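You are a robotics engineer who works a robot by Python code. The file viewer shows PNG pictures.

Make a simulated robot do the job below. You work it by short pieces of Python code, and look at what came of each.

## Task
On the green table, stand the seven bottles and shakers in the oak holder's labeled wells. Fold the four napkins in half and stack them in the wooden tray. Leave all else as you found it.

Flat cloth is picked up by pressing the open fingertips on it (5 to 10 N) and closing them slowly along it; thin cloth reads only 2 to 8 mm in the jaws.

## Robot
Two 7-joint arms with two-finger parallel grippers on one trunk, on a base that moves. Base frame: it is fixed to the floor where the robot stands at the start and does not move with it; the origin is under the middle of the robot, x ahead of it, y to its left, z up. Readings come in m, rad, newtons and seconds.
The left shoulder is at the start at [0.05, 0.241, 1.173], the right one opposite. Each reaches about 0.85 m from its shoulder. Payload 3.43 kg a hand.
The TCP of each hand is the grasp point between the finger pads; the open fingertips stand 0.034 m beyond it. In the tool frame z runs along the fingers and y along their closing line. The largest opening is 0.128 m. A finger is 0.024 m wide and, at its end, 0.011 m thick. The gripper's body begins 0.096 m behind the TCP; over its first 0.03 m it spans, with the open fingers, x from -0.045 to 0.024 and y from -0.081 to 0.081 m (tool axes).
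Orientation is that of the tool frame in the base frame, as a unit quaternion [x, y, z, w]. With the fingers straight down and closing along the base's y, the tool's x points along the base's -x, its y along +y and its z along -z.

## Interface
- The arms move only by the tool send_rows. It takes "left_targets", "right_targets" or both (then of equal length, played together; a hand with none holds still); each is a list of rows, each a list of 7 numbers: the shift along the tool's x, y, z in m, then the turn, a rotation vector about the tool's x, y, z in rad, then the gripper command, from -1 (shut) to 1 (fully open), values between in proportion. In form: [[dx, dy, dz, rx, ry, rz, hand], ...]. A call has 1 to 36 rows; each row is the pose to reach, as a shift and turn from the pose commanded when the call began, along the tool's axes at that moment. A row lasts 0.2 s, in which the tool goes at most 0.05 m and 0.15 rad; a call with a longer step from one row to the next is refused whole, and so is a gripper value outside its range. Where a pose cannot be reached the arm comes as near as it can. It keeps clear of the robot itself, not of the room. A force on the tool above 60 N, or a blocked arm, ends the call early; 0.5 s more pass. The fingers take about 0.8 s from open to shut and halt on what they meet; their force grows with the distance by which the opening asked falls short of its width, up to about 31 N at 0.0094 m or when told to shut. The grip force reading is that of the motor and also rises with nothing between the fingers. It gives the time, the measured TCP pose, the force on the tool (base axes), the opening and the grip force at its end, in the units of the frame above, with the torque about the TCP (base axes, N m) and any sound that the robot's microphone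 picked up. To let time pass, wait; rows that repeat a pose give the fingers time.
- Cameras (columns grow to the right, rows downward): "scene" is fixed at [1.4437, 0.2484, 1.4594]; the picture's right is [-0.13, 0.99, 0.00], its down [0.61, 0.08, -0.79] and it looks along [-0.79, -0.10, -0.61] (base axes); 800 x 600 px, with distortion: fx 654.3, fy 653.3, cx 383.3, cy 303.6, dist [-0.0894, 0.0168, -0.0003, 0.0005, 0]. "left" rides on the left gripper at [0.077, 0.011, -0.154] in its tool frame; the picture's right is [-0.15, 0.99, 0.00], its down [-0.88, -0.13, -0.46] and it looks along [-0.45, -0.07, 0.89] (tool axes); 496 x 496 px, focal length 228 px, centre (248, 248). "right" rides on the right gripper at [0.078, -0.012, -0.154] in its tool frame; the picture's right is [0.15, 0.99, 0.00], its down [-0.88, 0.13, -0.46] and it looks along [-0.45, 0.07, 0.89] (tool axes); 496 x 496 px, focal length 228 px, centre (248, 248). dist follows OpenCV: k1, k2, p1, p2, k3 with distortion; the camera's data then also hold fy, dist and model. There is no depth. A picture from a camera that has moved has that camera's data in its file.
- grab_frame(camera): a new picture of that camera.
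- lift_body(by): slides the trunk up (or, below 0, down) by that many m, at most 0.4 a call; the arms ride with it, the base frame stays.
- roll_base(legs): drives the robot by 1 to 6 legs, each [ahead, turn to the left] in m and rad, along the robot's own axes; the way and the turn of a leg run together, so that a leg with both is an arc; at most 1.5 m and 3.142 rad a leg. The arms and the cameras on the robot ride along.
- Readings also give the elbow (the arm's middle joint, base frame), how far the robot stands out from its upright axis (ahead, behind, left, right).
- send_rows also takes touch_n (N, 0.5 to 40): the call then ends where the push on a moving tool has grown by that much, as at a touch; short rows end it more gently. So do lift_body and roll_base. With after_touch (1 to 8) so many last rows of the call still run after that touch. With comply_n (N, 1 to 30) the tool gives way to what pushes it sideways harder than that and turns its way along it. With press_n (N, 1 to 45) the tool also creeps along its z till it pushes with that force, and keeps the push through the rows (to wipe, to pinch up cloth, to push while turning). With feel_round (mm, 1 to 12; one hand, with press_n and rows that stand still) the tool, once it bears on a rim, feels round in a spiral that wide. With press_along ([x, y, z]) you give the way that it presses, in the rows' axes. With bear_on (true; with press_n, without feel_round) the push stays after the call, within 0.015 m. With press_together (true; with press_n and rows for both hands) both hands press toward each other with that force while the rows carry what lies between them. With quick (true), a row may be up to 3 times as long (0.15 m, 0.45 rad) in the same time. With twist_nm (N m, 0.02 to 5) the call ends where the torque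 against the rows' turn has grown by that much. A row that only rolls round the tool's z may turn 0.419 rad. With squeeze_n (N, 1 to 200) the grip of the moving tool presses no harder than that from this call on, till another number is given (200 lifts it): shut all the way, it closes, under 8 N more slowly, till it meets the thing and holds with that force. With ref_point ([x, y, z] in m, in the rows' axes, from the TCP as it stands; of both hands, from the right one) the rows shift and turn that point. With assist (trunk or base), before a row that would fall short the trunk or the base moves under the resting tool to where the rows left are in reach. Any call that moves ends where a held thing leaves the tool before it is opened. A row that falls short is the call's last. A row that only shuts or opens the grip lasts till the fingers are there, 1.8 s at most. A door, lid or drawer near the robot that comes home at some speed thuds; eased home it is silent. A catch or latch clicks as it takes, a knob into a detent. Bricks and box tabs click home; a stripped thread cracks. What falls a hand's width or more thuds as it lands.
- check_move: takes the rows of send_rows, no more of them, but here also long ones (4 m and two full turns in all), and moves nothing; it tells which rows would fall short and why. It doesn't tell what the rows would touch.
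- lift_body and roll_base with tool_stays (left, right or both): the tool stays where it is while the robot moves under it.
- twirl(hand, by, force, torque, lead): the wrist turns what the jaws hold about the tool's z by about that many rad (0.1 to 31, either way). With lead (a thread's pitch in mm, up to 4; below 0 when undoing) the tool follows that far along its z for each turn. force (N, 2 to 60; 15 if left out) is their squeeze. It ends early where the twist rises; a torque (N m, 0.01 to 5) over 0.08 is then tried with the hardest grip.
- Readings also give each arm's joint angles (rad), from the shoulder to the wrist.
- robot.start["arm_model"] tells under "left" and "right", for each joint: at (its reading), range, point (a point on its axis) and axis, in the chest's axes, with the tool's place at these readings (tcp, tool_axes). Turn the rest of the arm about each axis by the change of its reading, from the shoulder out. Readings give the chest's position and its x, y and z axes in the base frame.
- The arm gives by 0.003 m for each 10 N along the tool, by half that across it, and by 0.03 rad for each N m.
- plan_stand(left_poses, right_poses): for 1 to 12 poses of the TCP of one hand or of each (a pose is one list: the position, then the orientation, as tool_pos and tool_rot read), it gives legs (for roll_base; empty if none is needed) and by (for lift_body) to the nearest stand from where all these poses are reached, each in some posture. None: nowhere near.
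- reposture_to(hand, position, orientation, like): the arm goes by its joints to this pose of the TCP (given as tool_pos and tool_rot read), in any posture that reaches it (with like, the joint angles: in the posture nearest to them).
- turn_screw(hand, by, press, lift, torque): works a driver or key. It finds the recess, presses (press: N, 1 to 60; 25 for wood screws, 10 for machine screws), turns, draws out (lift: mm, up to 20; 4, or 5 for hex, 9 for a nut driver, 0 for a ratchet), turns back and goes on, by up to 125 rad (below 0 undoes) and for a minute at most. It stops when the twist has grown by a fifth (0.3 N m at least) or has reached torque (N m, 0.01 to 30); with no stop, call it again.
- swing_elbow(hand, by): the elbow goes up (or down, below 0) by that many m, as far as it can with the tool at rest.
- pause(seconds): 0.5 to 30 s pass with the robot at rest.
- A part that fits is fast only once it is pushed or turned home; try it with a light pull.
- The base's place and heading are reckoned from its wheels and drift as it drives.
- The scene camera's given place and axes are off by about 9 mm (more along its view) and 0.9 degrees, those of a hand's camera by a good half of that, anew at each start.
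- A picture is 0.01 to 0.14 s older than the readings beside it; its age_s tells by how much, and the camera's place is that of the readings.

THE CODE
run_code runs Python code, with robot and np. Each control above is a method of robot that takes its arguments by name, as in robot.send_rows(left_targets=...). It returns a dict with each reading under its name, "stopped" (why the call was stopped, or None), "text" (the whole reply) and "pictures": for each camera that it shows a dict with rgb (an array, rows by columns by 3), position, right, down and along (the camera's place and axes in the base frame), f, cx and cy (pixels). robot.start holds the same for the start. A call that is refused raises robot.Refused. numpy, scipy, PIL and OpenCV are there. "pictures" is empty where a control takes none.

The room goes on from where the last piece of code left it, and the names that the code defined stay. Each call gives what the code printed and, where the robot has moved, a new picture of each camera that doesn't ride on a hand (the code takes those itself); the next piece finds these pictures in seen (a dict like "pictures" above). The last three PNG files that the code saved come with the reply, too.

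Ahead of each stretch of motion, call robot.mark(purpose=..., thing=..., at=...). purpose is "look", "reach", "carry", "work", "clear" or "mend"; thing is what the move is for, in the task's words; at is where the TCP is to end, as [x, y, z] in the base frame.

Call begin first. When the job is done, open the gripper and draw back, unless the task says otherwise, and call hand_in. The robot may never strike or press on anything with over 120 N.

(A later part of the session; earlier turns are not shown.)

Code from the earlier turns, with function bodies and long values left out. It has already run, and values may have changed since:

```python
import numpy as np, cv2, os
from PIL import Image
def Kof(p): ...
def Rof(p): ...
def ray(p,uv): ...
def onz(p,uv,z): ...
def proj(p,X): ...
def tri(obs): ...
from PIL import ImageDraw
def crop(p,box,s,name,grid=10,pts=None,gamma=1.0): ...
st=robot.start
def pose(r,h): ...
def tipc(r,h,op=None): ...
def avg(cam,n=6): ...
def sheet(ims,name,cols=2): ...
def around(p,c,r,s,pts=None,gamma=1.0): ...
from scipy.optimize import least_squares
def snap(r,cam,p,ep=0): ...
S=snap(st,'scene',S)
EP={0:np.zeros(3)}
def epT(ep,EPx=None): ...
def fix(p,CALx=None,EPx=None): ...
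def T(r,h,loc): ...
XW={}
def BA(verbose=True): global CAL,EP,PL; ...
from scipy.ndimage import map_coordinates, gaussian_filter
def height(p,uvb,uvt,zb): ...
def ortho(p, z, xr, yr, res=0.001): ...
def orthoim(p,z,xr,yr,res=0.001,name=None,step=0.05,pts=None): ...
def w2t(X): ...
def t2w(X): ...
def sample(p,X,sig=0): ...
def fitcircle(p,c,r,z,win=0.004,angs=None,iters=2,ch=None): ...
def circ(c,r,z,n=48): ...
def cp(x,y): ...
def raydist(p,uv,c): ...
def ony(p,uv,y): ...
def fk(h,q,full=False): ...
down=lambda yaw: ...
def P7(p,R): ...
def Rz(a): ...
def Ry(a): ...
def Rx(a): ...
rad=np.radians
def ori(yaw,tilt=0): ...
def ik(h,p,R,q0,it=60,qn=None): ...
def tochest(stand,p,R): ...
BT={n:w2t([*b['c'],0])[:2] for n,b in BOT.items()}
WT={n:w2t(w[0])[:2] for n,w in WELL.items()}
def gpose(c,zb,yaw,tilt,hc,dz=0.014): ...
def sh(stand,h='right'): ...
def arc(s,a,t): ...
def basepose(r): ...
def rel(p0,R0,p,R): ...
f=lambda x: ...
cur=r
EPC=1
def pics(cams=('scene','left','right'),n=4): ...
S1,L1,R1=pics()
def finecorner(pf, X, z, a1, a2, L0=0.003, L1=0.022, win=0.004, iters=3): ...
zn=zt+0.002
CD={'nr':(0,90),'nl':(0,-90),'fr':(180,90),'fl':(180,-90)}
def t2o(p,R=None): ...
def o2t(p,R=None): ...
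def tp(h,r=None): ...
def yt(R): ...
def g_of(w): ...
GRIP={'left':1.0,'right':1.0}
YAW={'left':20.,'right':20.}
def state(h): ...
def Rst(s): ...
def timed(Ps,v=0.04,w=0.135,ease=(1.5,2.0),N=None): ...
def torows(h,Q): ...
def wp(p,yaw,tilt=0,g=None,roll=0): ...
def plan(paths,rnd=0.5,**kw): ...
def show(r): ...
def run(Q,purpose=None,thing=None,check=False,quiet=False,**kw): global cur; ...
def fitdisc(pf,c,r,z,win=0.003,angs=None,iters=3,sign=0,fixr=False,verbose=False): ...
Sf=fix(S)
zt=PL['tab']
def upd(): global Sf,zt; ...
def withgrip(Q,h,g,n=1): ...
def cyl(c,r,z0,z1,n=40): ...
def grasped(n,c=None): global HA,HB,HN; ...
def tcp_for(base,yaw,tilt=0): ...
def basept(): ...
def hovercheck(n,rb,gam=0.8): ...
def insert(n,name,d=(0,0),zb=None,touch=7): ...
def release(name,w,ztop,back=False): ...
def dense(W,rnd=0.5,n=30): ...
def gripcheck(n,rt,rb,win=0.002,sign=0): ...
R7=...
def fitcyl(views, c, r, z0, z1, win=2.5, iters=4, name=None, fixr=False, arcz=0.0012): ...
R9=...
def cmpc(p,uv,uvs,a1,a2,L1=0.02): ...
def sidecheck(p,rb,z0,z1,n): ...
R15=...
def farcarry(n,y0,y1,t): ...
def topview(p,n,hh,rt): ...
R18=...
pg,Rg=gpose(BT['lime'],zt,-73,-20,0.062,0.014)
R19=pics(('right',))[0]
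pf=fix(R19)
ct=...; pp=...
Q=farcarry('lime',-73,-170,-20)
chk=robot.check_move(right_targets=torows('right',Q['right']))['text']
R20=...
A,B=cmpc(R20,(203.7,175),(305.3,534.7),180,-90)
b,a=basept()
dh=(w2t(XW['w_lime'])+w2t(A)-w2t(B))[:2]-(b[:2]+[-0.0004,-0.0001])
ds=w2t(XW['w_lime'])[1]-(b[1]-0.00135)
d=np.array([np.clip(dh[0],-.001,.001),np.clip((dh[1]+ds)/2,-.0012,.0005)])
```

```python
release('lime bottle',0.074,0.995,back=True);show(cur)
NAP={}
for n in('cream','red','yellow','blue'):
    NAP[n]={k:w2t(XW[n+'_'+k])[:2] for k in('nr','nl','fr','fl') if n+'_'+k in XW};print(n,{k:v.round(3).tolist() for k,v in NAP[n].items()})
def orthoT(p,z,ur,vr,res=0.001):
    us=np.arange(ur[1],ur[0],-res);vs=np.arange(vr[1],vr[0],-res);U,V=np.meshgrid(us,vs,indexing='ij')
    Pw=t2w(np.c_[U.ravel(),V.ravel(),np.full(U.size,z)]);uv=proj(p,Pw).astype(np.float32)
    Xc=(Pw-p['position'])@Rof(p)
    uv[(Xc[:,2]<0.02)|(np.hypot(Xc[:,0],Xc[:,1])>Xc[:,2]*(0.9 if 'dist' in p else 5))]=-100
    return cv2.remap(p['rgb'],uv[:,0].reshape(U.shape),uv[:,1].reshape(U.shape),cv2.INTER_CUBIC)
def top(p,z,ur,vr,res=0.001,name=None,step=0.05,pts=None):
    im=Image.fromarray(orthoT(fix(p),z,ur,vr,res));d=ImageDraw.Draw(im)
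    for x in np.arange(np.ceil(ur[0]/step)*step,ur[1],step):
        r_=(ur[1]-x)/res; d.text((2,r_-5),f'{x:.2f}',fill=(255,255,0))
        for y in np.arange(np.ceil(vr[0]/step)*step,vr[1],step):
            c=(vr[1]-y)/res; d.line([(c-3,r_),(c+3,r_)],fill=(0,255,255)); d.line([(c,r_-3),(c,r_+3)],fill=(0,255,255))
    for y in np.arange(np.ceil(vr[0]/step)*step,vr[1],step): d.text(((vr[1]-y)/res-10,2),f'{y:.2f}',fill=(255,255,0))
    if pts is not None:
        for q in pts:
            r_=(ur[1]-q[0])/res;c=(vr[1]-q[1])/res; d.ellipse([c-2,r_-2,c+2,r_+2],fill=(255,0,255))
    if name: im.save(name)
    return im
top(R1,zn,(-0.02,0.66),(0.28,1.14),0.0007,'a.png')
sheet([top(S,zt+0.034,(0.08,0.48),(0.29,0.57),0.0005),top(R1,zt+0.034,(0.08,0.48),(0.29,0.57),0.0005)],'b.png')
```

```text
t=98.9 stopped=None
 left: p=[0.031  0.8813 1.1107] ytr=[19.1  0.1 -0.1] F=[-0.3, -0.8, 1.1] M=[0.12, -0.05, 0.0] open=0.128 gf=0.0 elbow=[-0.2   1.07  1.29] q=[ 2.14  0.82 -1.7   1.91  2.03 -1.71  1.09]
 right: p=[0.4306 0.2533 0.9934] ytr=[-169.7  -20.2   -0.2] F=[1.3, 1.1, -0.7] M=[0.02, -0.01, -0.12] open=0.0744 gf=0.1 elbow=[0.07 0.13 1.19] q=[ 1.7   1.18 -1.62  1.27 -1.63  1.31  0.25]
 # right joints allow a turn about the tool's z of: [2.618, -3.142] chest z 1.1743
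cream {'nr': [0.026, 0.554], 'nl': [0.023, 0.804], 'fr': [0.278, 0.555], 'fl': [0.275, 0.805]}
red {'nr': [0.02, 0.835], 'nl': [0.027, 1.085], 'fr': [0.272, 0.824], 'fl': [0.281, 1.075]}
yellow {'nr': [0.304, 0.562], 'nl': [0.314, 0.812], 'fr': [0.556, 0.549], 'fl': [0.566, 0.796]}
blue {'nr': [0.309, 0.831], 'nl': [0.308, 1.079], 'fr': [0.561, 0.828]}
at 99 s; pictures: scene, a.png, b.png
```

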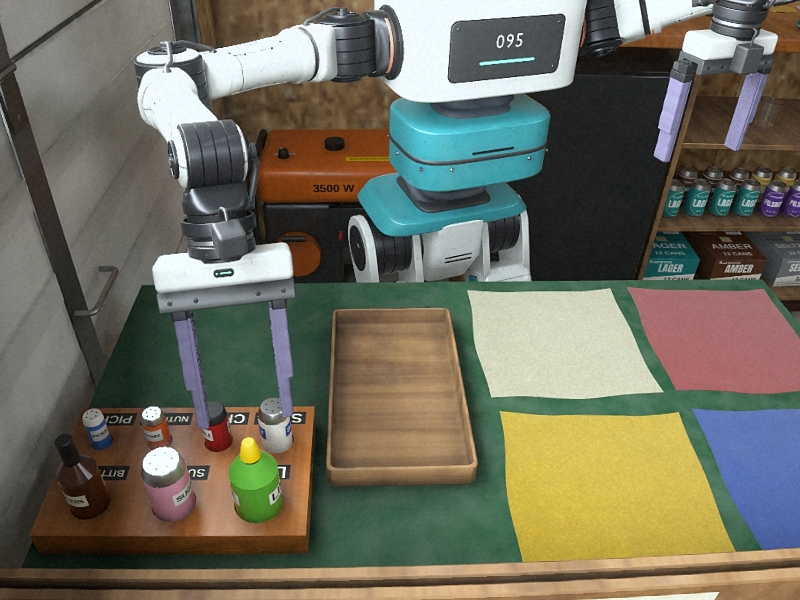

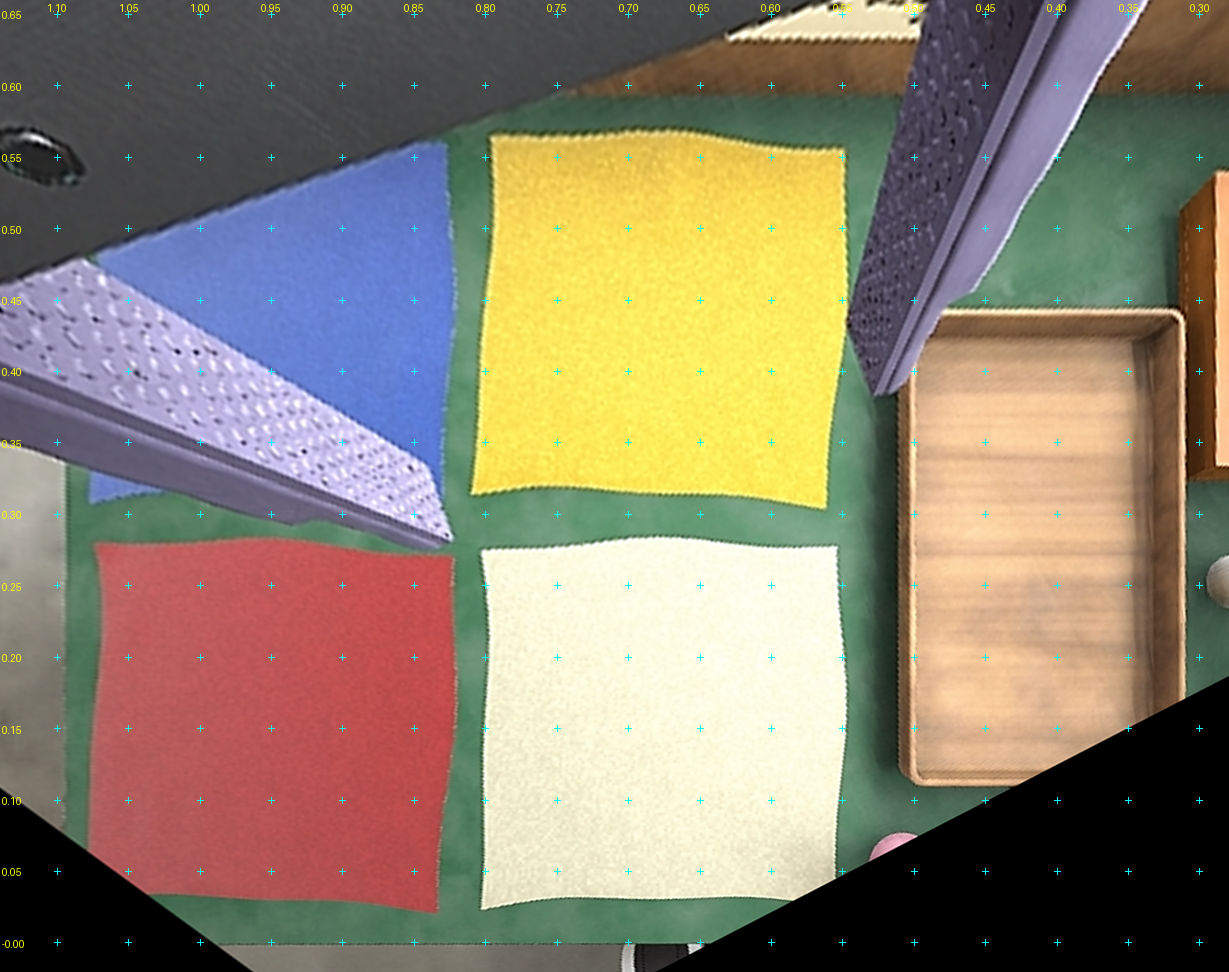

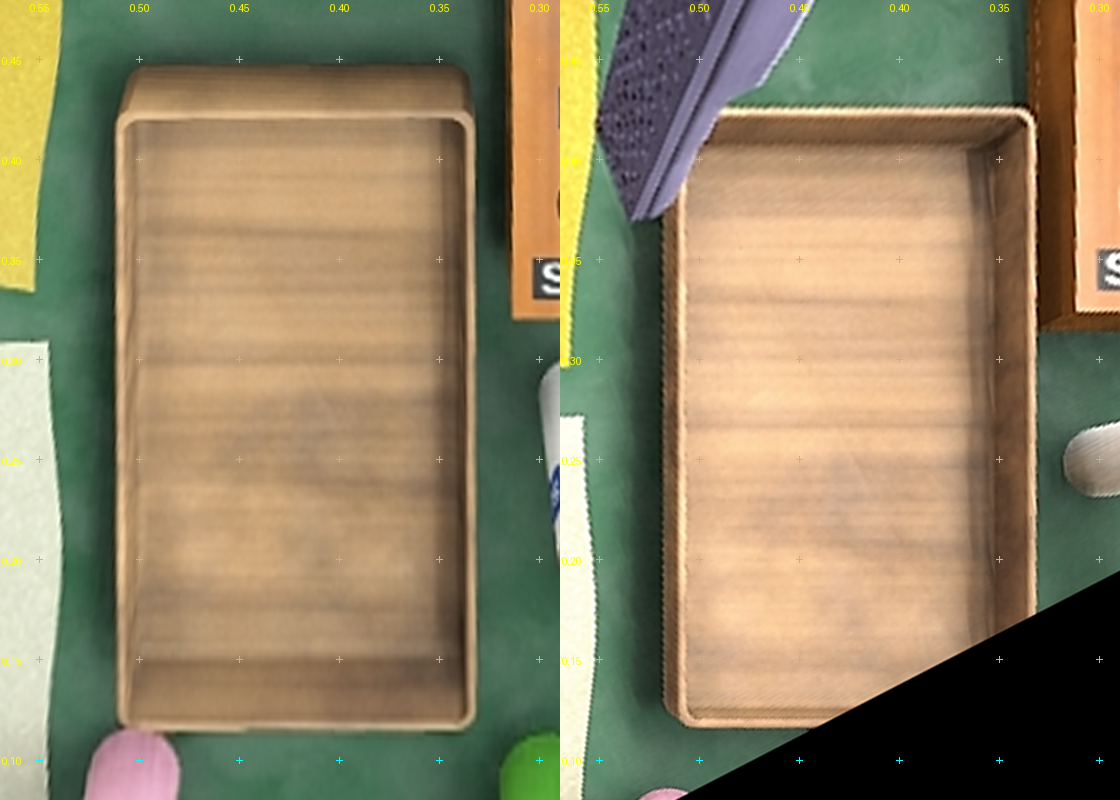

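```python
def chestT(r):
    A=np.array(r['chest axes']).T;p=np.array(r['chest position'])*[1,1,0];return p,A
def bodypts(r,ep):
    p,A=chestT(r);Re,te=epT(ep);o=[]
    for x1,y1,z in((0.10,0.16,0.81),(0.15,0.135,0.96)):
        for t in np.linspace(-1,1,17): o+= [[x1,t*y1,z],[t*x1,-y1,z],[t*x1,y1,z]]
    return (np.array(o)@A.T+p)@Re.T+te
Sx=pics(('scene',))[0]
a=crop(S,(255,30,455,290),4,'/tmp/t1.png',pts=proj(Sf,bodypts(st,0)));b=crop(Sx,(345,60,565,290),4,'/tmp/t2.png',pts=proj(Sf,bodypts(cur,1)));sheet([a,b],'a.png')
os.remove('/tmp/t1.png');os.remove('/tmp/t2.png')
sheet([crop(p,(0,0,496,330),1.6,'b.png',pts=proj(fix(p),bodypts(cur,1)),gamma=0.8) for p in(R15,R18,R7,R9)],'b.png')
def standnow(r=None):
    r=r or cur;p,A=chestT(r);pt,At=o2t(np.array(r['chest position']),A);return np.array([pt[0],pt[1],np.degrees(np.arctan2(At[1,0],At[0,0])),pt[2]])
print(standnow())
```

```text
[-0.27529422  0.56415706 18.94977982  1.1743    ]
at 99 s; pictures: a.png, b.png
```

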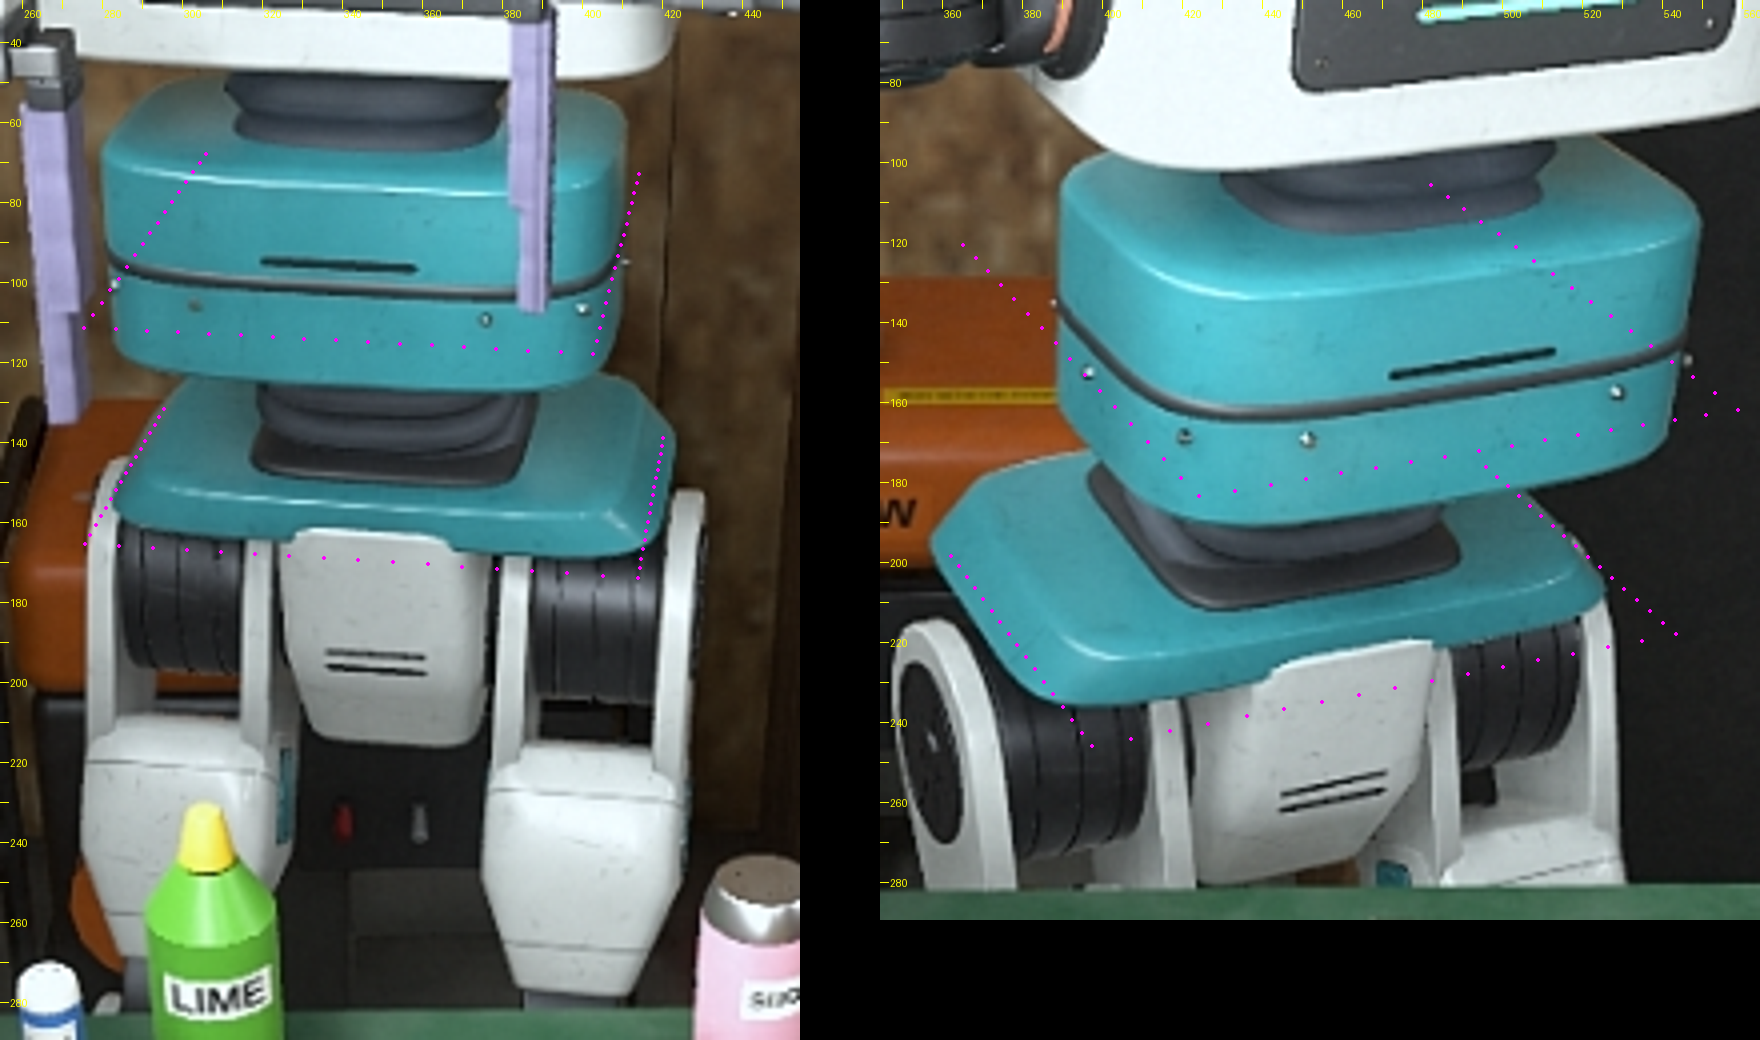

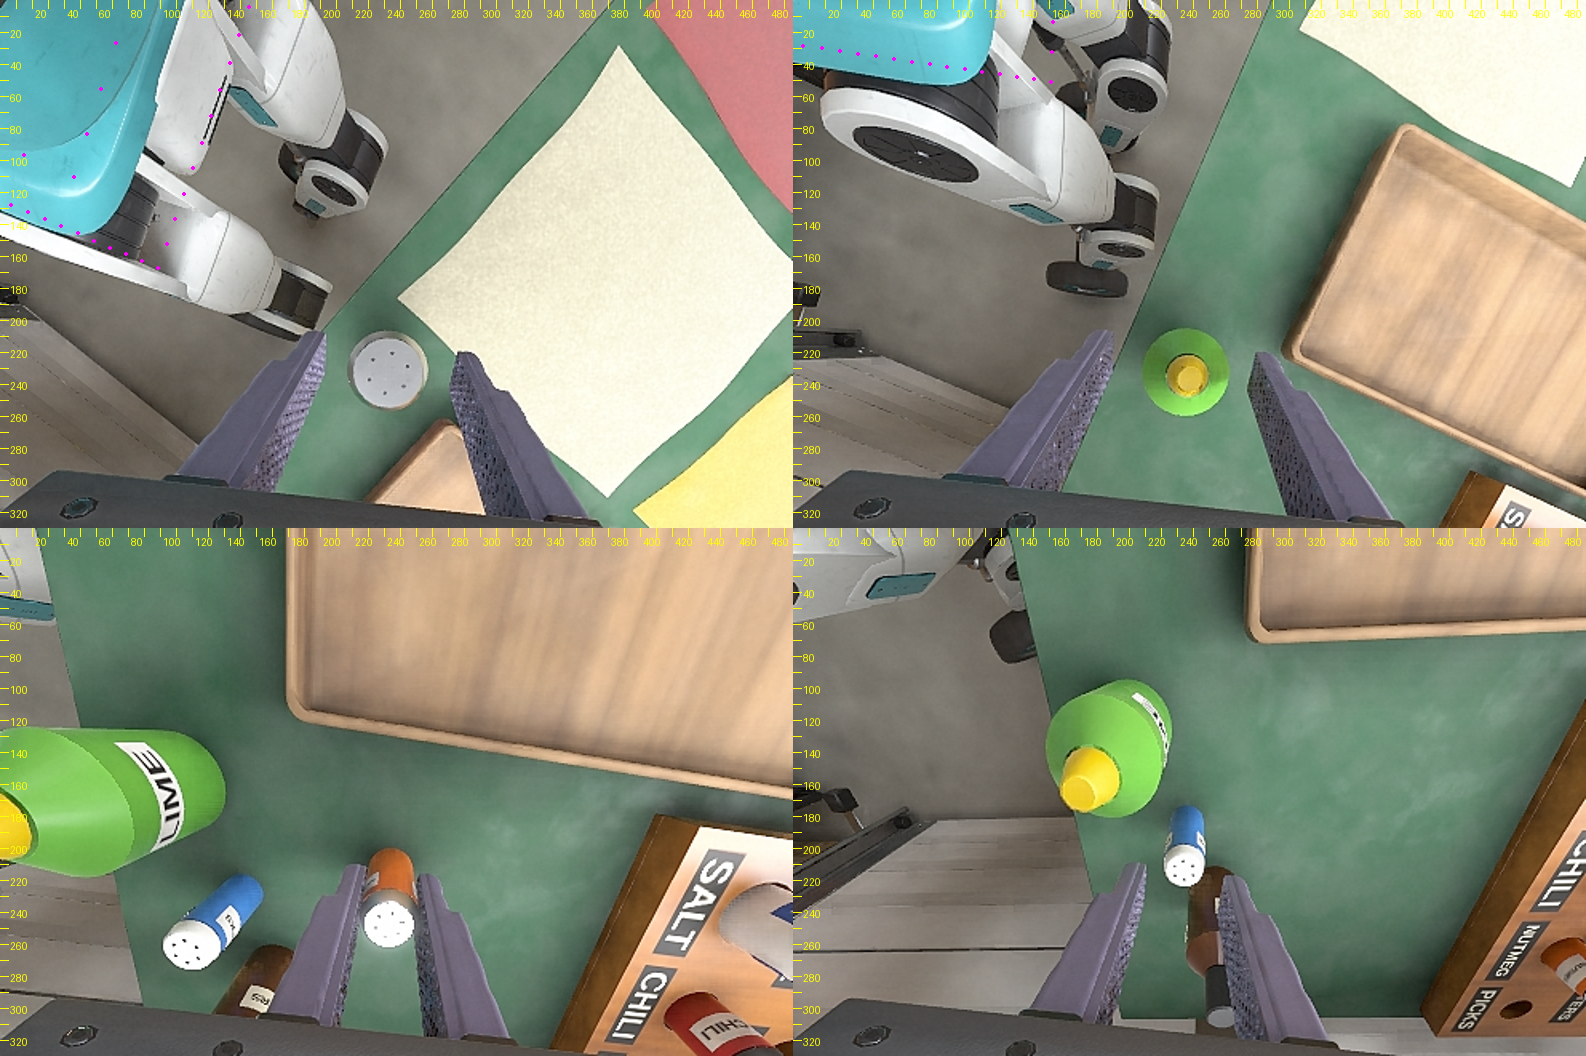

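```python
HS=0.100
def pairstate(C,beta,rho=0,g=0,d=None):
    d=HS if d is None else d;o={}
    for h,sg in(('left',1),('right',-1)):
        F=np.array(C,float)+sg*d*np.array([np.cos(rad(beta)),np.sin(rad(beta)),0])
        s=np.r_[0,0,0,beta-180,0,rho,g];s[:3]=F-0.034*Rst(s)[:,2];o[h]=s
    return o
def emul(seq,stand,hands=('left','right')):
    now=standnow();Rd=Rz(rad(now[2]-stand[2]));rows={}
    for h in hands:
        p0,R0=tp(h);out=[];prev=np.zeros(3)
        for o in seq:
            s=o[h];p=Rd@(s[:3]-[stand[0],stand[1],stand[3]])+[now[0],now[1],now[3]];R=Rd@Rst(s)
            row=np.array(rel(p0,R0,p,R));v=row[3:];n_=np.linalg.norm(v)
            if n_>1e-6:
                v2=v/n_*(n_-2*np.pi)
                if np.linalg.norm(v2-prev)<np.linalg.norm(v-prev): v=v2
            prev=v;out.append([float(x) for x in np.r_[row[:3],v,s[6]]])
        rows[h+'_targets']=out
    return robot.check_move(**rows)['text']
def seqfor(c,rho=35,zf=0.006):
    g=g_of(0.056);z0=zt+zf
    return [pairstate([*c,zt+0.15],90,0,g),pairstate([*c,zt],90,0,g),pairstate([*c,zt+0.16],90,0,-1),
            pairstate([0.28,0.60,zt+0.16],65,rho*.3,-1),pairstate([0.28,0.48,zt+0.16],32,rho*.65,-1),pairstate([0.27,0.36,zt+0.15],0,rho,-1),
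            pairstate([0.27,0.36,z0+0.10],0,rho,-1),pairstate([0.27,0.41,z0+0.06],0,rho,-1),pairstate([0.27,0.458,z0+0.017],0,rho,-1)]
for stand in[(-0.15,0.60,2,1.174),(-0.15,0.60,2,1.224),(-0.15,0.58,0,1.174)]:
    for n,c in(('cream',(0.15,0.68)),('yellow',(0.435,0.68))):
        sq=seqfor(c)
        if n=='yellow': sq=[pairstate([0.2,0.68,zt+0.2],90)]+sq
        print(stand,n,emul(sq,stand))
```

```text
(-0.15, 0.6, 2, 1.174) cream left hand would fall short: row 3, 4, 6, 7, 8, 9 (row 3: the arm would meet the other arm; short by 0.56 m and 0.0 rad; no clear posture reaches the last pose from here; with assist the robot looks for a place from which the rows are in reach)
right hand would fall short: row 3, 4, 6, 7, 8, 9 (row 3: joint 4 at its end (1 is at the shoulder); short by 0.465 m and 0.0 rad; no clear posture reaches the last pose from here; with assist the robot looks for a place from which the rows are in reach)
Traceback (most recent call last):
  File "code46", line 31, in <module>
    print(stand,n,emul(sq,stand))
                  ~~~~^^^^^^^^^^
  File "code46", line 21, in emul
    return robot.check_move(**rows)['text']
           ~~~~~~~~~~~~~~~~^^^^^^^^
Refused: row 7 goes too far
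at 99 s; pictures: scene
```

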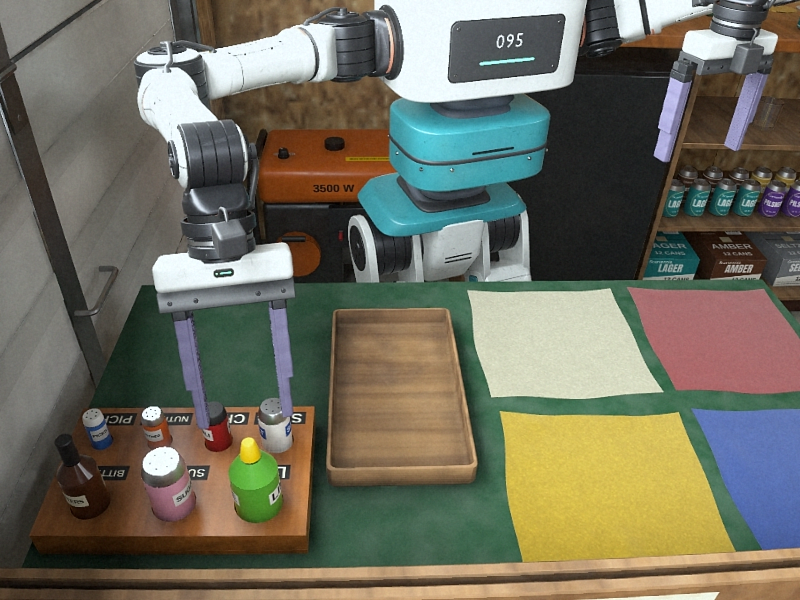

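```python
def pairstate(C,beta,rho=0,g=0,d=None):
    d=HS if d is None else d;o={}
    for h,sg in(('left',1),('right',-1)):
        F=np.array(C,float)+sg*d*np.array([np.cos(rad(beta)),np.sin(rad(beta)),0])
        s=np.array([0,0,0,beta-180,0,rho,g],float);s[:3]=F-0.034*Rst(s)[:,2];o[h]=s
    return o
for stand in[(-0.15,0.60,2,1.174),(-0.15,0.60,2,1.224),(-0.15,0.58,0,1.174)]:
    for n,c in(('cream',(0.15,0.68)),('yellow',(0.435,0.68))):
        sq=seqfor(c)
        if n=='yellow': sq=[pairstate([0.2,0.68,zt+0.2],90)]+sq
        print(stand,n,emul(sq,stand))
```

```text
(-0.15, 0.6, 2, 1.174) cream every row is in reach
(-0.15, 0.6, 2, 1.174) yellow every row is in reach
(-0.15, 0.6, 2, 1.224) cream every row is in reach
(-0.15, 0.6, 2, 1.224) yellow every row is in reach
(-0.15, 0.58, 0, 1.174) cream every row is in reach
(-0.15, 0.58, 0, 1.174) yellow every row is in reach
at 99 s; pictures: scene
```

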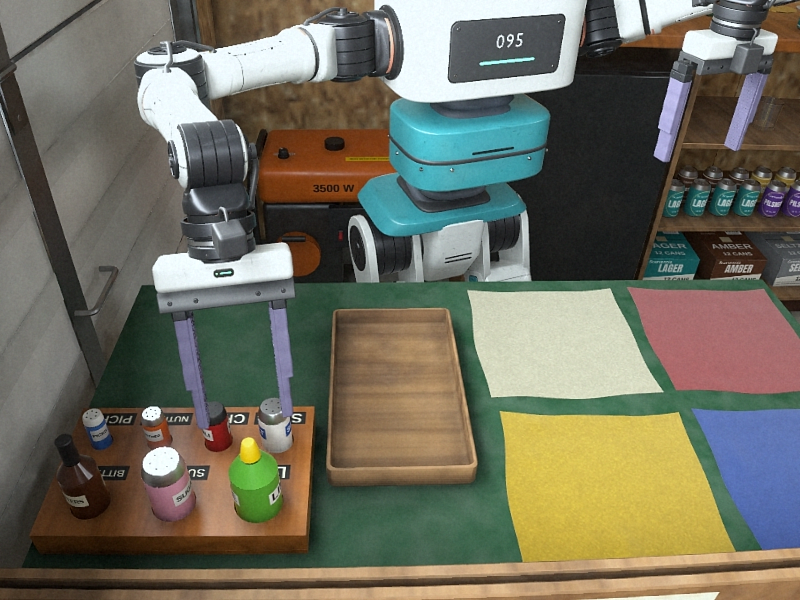

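```python
def short(t): return ' | '.join(l[:125] for l in t.split('\n'))
CEN={'cream':(0.15,0.68),'yellow':(0.435,0.68),'red':(0.15,0.955),'blue':(0.435,0.954)}
for stand in[(-0.14,0.64,2,1.174),(-0.14,0.68,0,1.174),(-0.14,0.72,0,1.174),(-0.15,0.68,8,1.174),(-0.15,0.76,-10,1.174)]:
    for n in('cream','yellow','red'):
        c=CEN[n];sq=seqfor(c)
        if n!='cream': sq=[pairstate([0.2,0.70,zt+0.2],90)]+sq
        if n=='red': sq=sq[:4]+[pairstate([0.24,0.76,zt+0.16],85)]+sq[4:]
        print(stand,n,short(emul(sq,stand)))
```

```text
(-0.14, 0.64, 2, 1.174) cream left hand would fall short: row 6, 7 (row 6: the arm would meet the robot's body; short by 0.021 m and 0.07 rad; another post
(-0.14, 0.64, 2, 1.174) yellow left hand would fall short: row 7, 8 (row 7: the arm would meet the robot's body; short by 0.021 m and 0.07 rad; another post
(-0.14, 0.64, 2, 1.174) red left hand would fall short: row 8, 9 (row 8: the arm would meet the robot's body; short by 0.021 m and 0.07 rad; another post | right hand would fall short: row 2, 3, 4 (row 2: the arm would meet the robot's body; short by 0.039 m and 0.0 rad; another p
(-0.14, 0.68, 0, 1.174) cream left hand would fall short: row 6, 7, 8 (row 6: the arm would meet the robot's body; short by 0.046 m and 0.175 rad; another 
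(-0.14, 0.68, 0, 1.174) yellow left hand would fall short: row 7, 8, 9 (row 7: the arm would meet the robot's body; short by 0.046 m and 0.175 rad; another 
(-0.14, 0.68, 0, 1.174) red left hand would fall short: row 8, 9, 10 (row 8: the arm would meet the robot's body; short by 0.046 m and 0.175 rad; another | right hand would fall short: row 2, 3, 4 (row 2: the arm would meet the robot's body; short by 0.01 m and 0.0 rad; another po
(-0.14, 0.72, 0, 1.174) cream left hand would fall short: row 6, 7, 8, 9 (row 6: the arm would meet the robot's body; short by 0.091 m and 0.349 rad; anoth
(-0.14, 0.72, 0, 1.174) yellow left hand would fall short: row 7, 8, 9, 10 (row 7: the arm would meet the robot's body; short by 0.091 m and 0.349 rad; anot
(-0.14, 0.72, 0, 1.174) red left hand would fall short: row 8, 9, 10, 11 (row 8: the arm would meet the robot's body; short by 0.091 m and 0.349 rad; ano
(-0.15, 0.68, 8, 1.174) cream left hand would fall short: row 6, 7, 8, 9 (row 6: the arm would meet the robot's body; short by 0.12 m and 0.471 rad; no cle
(-0.15, 0.68, 8, 1.174) yellow left hand would fall short: row 7, 8, 9, 10 (row 7: the arm would meet the robot's body; short by 0.12 m and 0.471 rad; no cl
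(-0.15, 0.68, 8, 1.174) red left hand would fall short: row 8, 9, 10, 11 (row 8: the arm would meet the robot's body; short by 0.12 m and 0.471 rad; no c
(-0.15, 0.76, -10, 1.174) cream left hand would fall short: row 6, 7, 8 (row 6: the arm would meet the robot's body; short by 0.062 m and 0.227 rad; another 
(-0.15, 0.76, -10, 1.174) yellow left hand would fall short: row 7, 8, 9 (row 7: the arm would meet the robot's body; short by 0.062 m and 0.227 rad; another 
(-0.15, 0.76, -10, 1.174) red left hand would fall short: row 3, 4, 8, 9, 10 (row 3: joint 4 at its end (1 is at the shoulder); short by 0.132 m and 0.0 ra
at 99 s; pictures: scene
```

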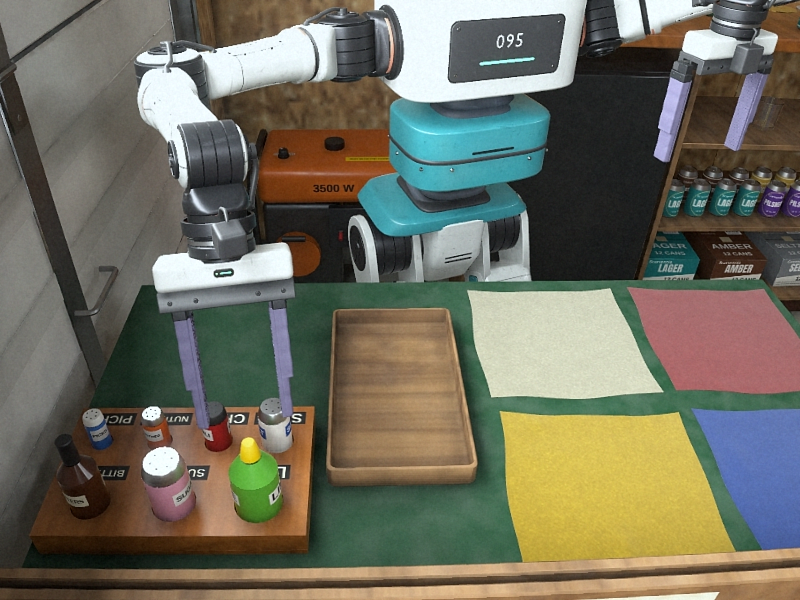

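```python
def tostand(o,stand,now=None):
    now=standnow() if now is None else now;da=now[2]-stand[2];Rd=Rz(rad(da));out={}
    for h,s in o.items():
        s=s.copy();s[:3]=Rd@(s[:3]-[stand[0],stand[1],0])+[now[0],now[1],0];s[3]+=da;out[h]=s
    return out
def drive(legs,purpose,thing,**kw):
    global cur,EPC
    s=np.array([*standnow()[:2],rad(standnow()[2])]);s1=s
    for a,t in legs: s1=arc(s1,a,t)
    p=tp('right')[0];pe=Rz(s1[2]-s[2])@(p-[s[0],s[1],0])+[s1[0],s1[1],0]
    robot.mark(purpose=purpose,thing=thing,at=[float(x) for x in t2o(pe)])
    h0=standnow()[2]
    cur=robot.roll_base(legs=[[float(a),float(t)] for a,t in legs],**kw)
    EP[EPC+1]=EP[EPC].copy();EPC+=1
    for h in YAW: YAW[h]+=standnow()[2]-h0
    show(cur);print('stand',standnow().round(3),'planned',s1[:2].round(3),np.degrees(s1[2]).round(1))
    return cur
SA=(-0.15,0.585,1.0);GOP=g_of(0.056)
o=tostand(pairstate([0.15,0.68,zt+0.15],90,0,GOP),SA)
Q=plan({'left':[o['left']],'right':[o['right']]},v=0.045,w=0.14)
chk=robot.check_move(**{h+'_targets':torows(h,q) for h,q in Q.items()})['text'];print(len(Q['left']),chk)
if 'every row' in chk:
    r=run(Q,'reach','cream napkin',squeeze_n=200)
    if r['stopped'] is None:
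        r=drive([[0.127,rad(SA[2]-standnow()[2])]],'reach','cream napkin')
        S21,L21,R21=pics()
        sheet([crop(L21,(0,0,496,340),2,'b.png'),crop(R21,(0,0,496,340),2,'b.png')],'b.png')
```

```text
15 every row is in reach
t=102.5 stopped=None
 left: p=[-0.0498  0.8418  1.0009] ytr=[-72.   -0.1   0.4] F=[-0.5, 0.7, 1.5] M=[-0.12, -0.15, 0.0] open=0.057 gf=0.0 elbow=[-0.21  1.1   1.23] q=[ 1.87  0.95 -1.63  2.38  1.82 -1.58 -0.17]
 right: p=[0.0132 0.6536 0.9991] ytr=[-72.5   0.1   0.2] F=[0.5, 2.0, -1.6] M=[-0.35, -0.01, -0.1] open=0.0573 gf=0.0 elbow=[0.15 0.39 1.24] q=[ 1.8   0.27 -1.56  2.06 -1.35  1.54  0.24]
 # left joints allow a turn about the tool's z of: [2.793, -3.142]
 # right joints allow a turn about the tool's z of: [3.84, -3.142] chest z 1.1732
t=104.2 stopped=None
 left: p=[0.1463 0.7816 1.001 ] ytr=[-90.1  -0.2   0. ] F=[-1.4, 0.0, 0.1] M=[-0.09, -0.06, 0.31] open=0.057 gf=0.1 elbow=[0.07 1.07 1.23] q=[ 1.87  0.96 -1.63  2.37  1.83 -1.58 -0.18]
 right: p=[0.149  0.5822 0.9993] ytr=[-90.3   0.1   0.1] F=[0.4, 0.1, 0.1] M=[-0.12, 0.16, -0.13] open=0.0573 gf=0.0 elbow=[0.2  0.29 1.24] q=[ 1.8   0.28 -1.56  2.06 -1.35  1.54  0.24] chest z 1.1732
stand [-0.153  0.585  1.138  1.173] planned [-0.151  0.586] 1.0
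at 104 s; pictures: scene, b.png
```

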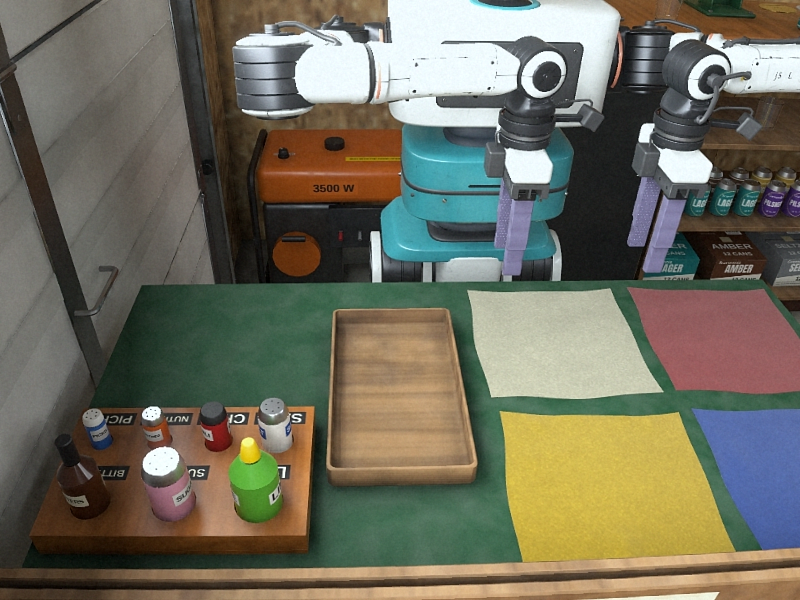

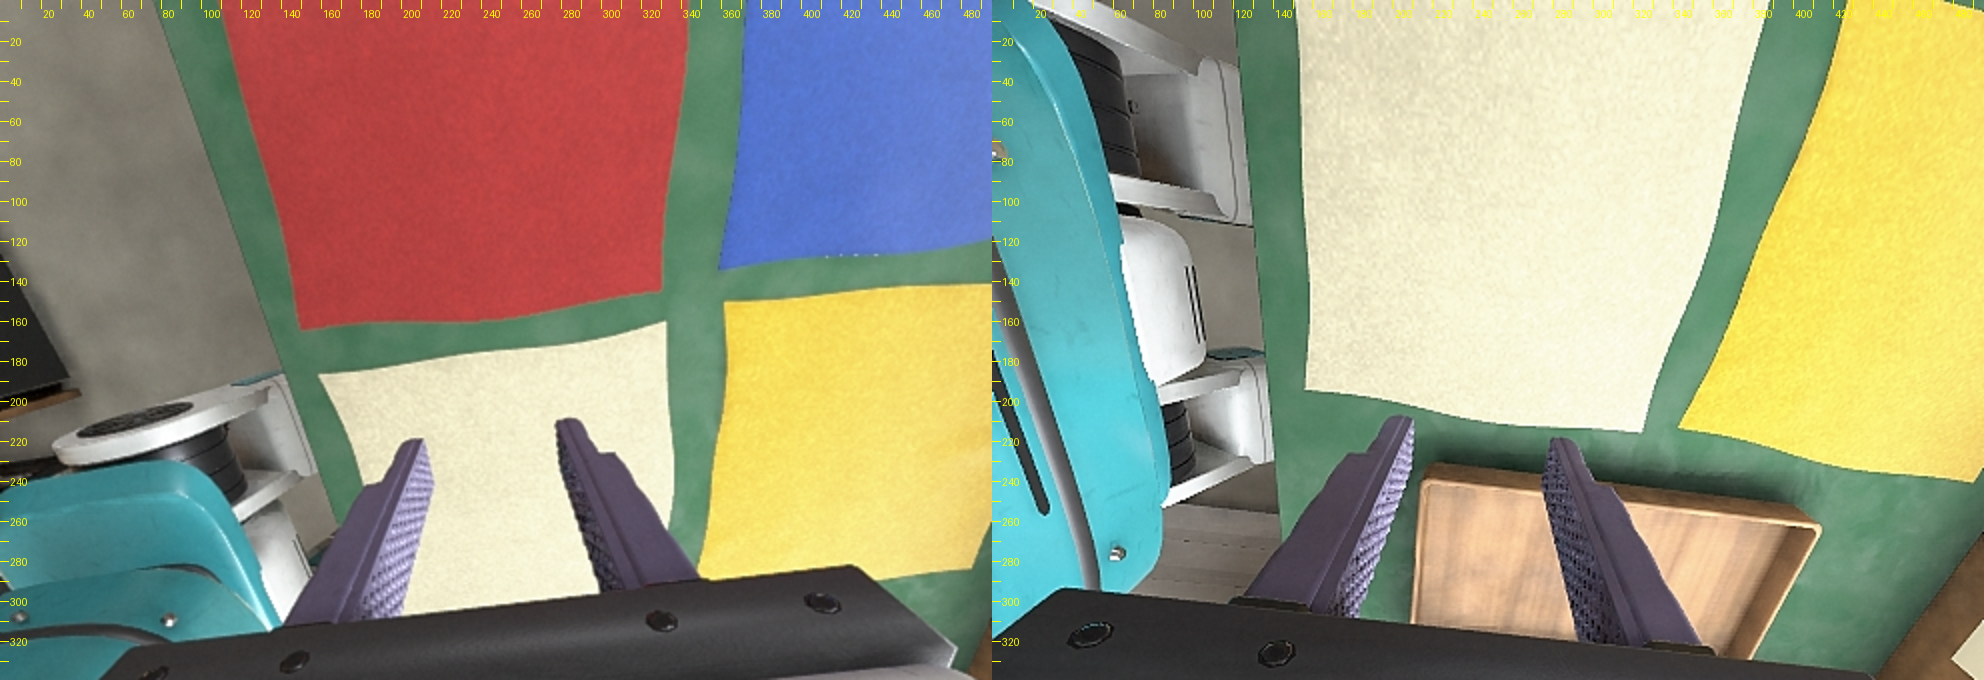

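```python
def register(items,win=0.008):
    # items: (pic, name); updates EP of the current epoch
    for it in range(2):
        A=[];B=[]
        for p,n in items:
            X,e=finecorner(fix(p),XW[n],zt+0.002,*CD[n[-2:]],win=win if it==0 else 0.004);A.append(X[:2]);B.append(XW[n][:2])
        A=np.array(A);B=np.array(B);m=A.mean(0)
        f=lambda x:(((A-m)@Rz(x[2])[:2,:2].T+m+x[:2])-B).ravel()
        s=least_squares(f,[0,0,0],loss='soft_l1',f_scale=0.001,x_scale=[.001,.001,.01]);x=s.x
        Re,te=epT(EPC);Rn=Rz(x[2]);tn=Rn@(te-[*m,0])+[*m,0]+[x[0],x[1],0]
        EP[EPC]=np.array([tn[0],tn[1],EP[EPC][2]+x[2]])
        print('shift',x.round(4),'res mm',(s.fun*1000).round(1))
register([(L21,'cream_nl'),(L21,'cream_fl'),(L21,'red_nr'),(L21,'red_fr'),(L21,'yellow_nl'),(L21,'blue_nr'),(R21,'cream_nr'),(R21,'cream_fr'),(R21,'yellow_nr')])
print(standnow(),state('left'),state('right'))
def edge_u(p,v,u0,win=0.012):
    ds=np.arange(-win,win,0.0003);o=[]
    for dv in(-0.005,0,0.005):
        s=sample(fix(p),t2w(np.c_[u0+ds,np.full(len(ds),v+dv),np.full(len(ds),zt+0.002)]));g=np.linalg.norm(np.gradient(gaussian_filter(s,(3,0),mode='nearest'),axis=0),axis=1);o.append(u0+ds[np.argmax(g)])
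    return np.mean(o)
def edge_v(p,u,v0,win=0.012):
    ds=np.arange(-win,win,0.0003);o=[]
    for du in(-0.005,0,0.005):
        s=sample(fix(p),t2w(np.c_[np.full(len(ds),u+du),v0+ds,np.full(len(ds),zt+0.002)]));g=np.linalg.norm(np.gradient(gaussian_filter(s,(3,0),mode='nearest'),axis=0),axis=1);o.append(v0+ds[np.argmax(g)])
    return np.mean(o)
for v in(0.565,0.58,0.62,0.68,0.74,0.78,0.795): a,b=edge_u(R1,v,0.028) if v>0.6 else edge_u(S,v,0.028),edge_u(R1,v,0.278);print(v,round(a,4),round(b,4),round((a+b)/2,4))
print(edge_v(R21,0.152,0.552),edge_v(L21,0.152,0.802))
```

```text
shift [ 0.0022 -0.0003  0.0004] res mm [ 0.  -0.6  0.5  0.3 -0.1 -0.2 -0.1  0.9  0.4  0.3  0.5  0.5 -0.2 -0.6
 -0.1 -0.1 -1.  -0.4]
shift [-0.  0.  0.] res mm [ 0.  -0.6  0.5  0.3 -0.1 -0.2 -0.1  0.9  0.4  0.3  0.5  0.5 -0.2 -0.6
 -0.1 -0.1 -1.  -0.4]
[-0.15047537  0.58469784  1.16007122  1.1732    ] [ 1.48338068e-01  7.80869175e-01  1.00100000e+00 -9.00788680e+01
 -1.61597931e-01  1.15672352e-02] [ 1.51197841e-01  5.81485922e-01  9.99300000e-01 -9.02404092e+01
  8.64855010e-02  7.51448818e-02]
0.565 0.0259 0.2775 0.1517
0.58 0.0279 0.2769 0.1524
0.62 0.0325 0.279 0.1558
0.68 0.031 0.2846 0.1578
0.74 0.0321 0.2785 0.1553
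0.78 0.0279 0.2762 0.152
0.795 0.0249 0.2759 0.1504
0.5475 0.802
at 104 s; pictures: none, as the robot has not moved
```

```python
def hold(n,gs=None):
    return {h:np.array([np.r_[state(h),GRIP[h] if gs is None else gs[i]] for i in range(n)]) for h in('left','right')}
def pinch(name,press=7):
    gs=[GRIP['left']]*4+[g_of(w) for w in np.arange(0.050,0.010,-0.006)]+[-1]
    return run(hold(len(gs),gs),'work',name,press_n=press)
o=pairstate([0.152,0.675,zt+0.006],90,0,GOP)
Q=plan({'left':[o['left']],'right':[o['right']]},v=0.035,ease=(1.5,3))
r=run(Q,'reach','cream napkin')
if r['stopped'] is None:
    r=pinch('cream napkin')
    S22,L22,R22=pics(n=2)
    sheet([crop(L22,(100,100,400,340),3,'b.png'),crop(R22,(100,100,400,340),3,'b.png')],'b.png')
    crop(S22,(440,230,720,430),5,'a.png')
```

```text
t=106.6 stopped=None
 left: p=[0.1518 0.7748 0.857 ] ytr=[-90.1  -0.2   0. ] F=[0.5, -0.4, 2.5] M=[0.09, 0.23, 0.12] open=0.057 gf=0.0 elbow=[0.1  1.06 1.16] q=[ 1.55  0.9  -1.87  2.34  1.33 -1.35 -0.12]
 right: p=[0.1521 0.5745 0.8575] ytr=[-90.2   0.    0.2] F=[0.7, 1.9, 1.6] M=[-0.36, 0.2, -0.03] open=0.0573 gf=0.0 elbow=[0.21 0.29 1.16] q=[ 1.55  0.27 -1.83  2.07 -1.72  1.35  0.27]
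 # left joints allow a turn about the tool's z of: [2.967, -3.142]
 # right joints allow a turn about the tool's z of: [2.793, -3.142] chest z 1.1731
t=112.2 stopped=None
 left: p=[0.1518 0.7744 0.8553] ytr=[-90.2   0.    0.2] F=[0.5, -1.6, 6.5] M=[0.12, 0.11, 0.23] open=0.0019 gf=31.3 elbow=[0.1  1.06 1.16] q=[ 1.54  0.9  -1.87  2.34  1.32 -1.35 -0.12]
 right: p=[0.1518 0.575  0.855 ] ytr=[-90.2  -0.2   0.1] F=[1.5, 1.4, 6.7] M=[-0.31, 0.44, 0.01] open=0.0019 gf=31.3 elbow=[0.21 0.29 1.16] q=[ 1.54  0.27 -1.83  2.06 -1.72  1.35  0.27]
 # left joints allow a turn about the tool's z of: [2.967, -3.142]
 # right joints allow a turn about the tool's z of: [2.793, -3.142] chest z 1.1731
at 112 s; pictures: scene, b.png, a.png
```

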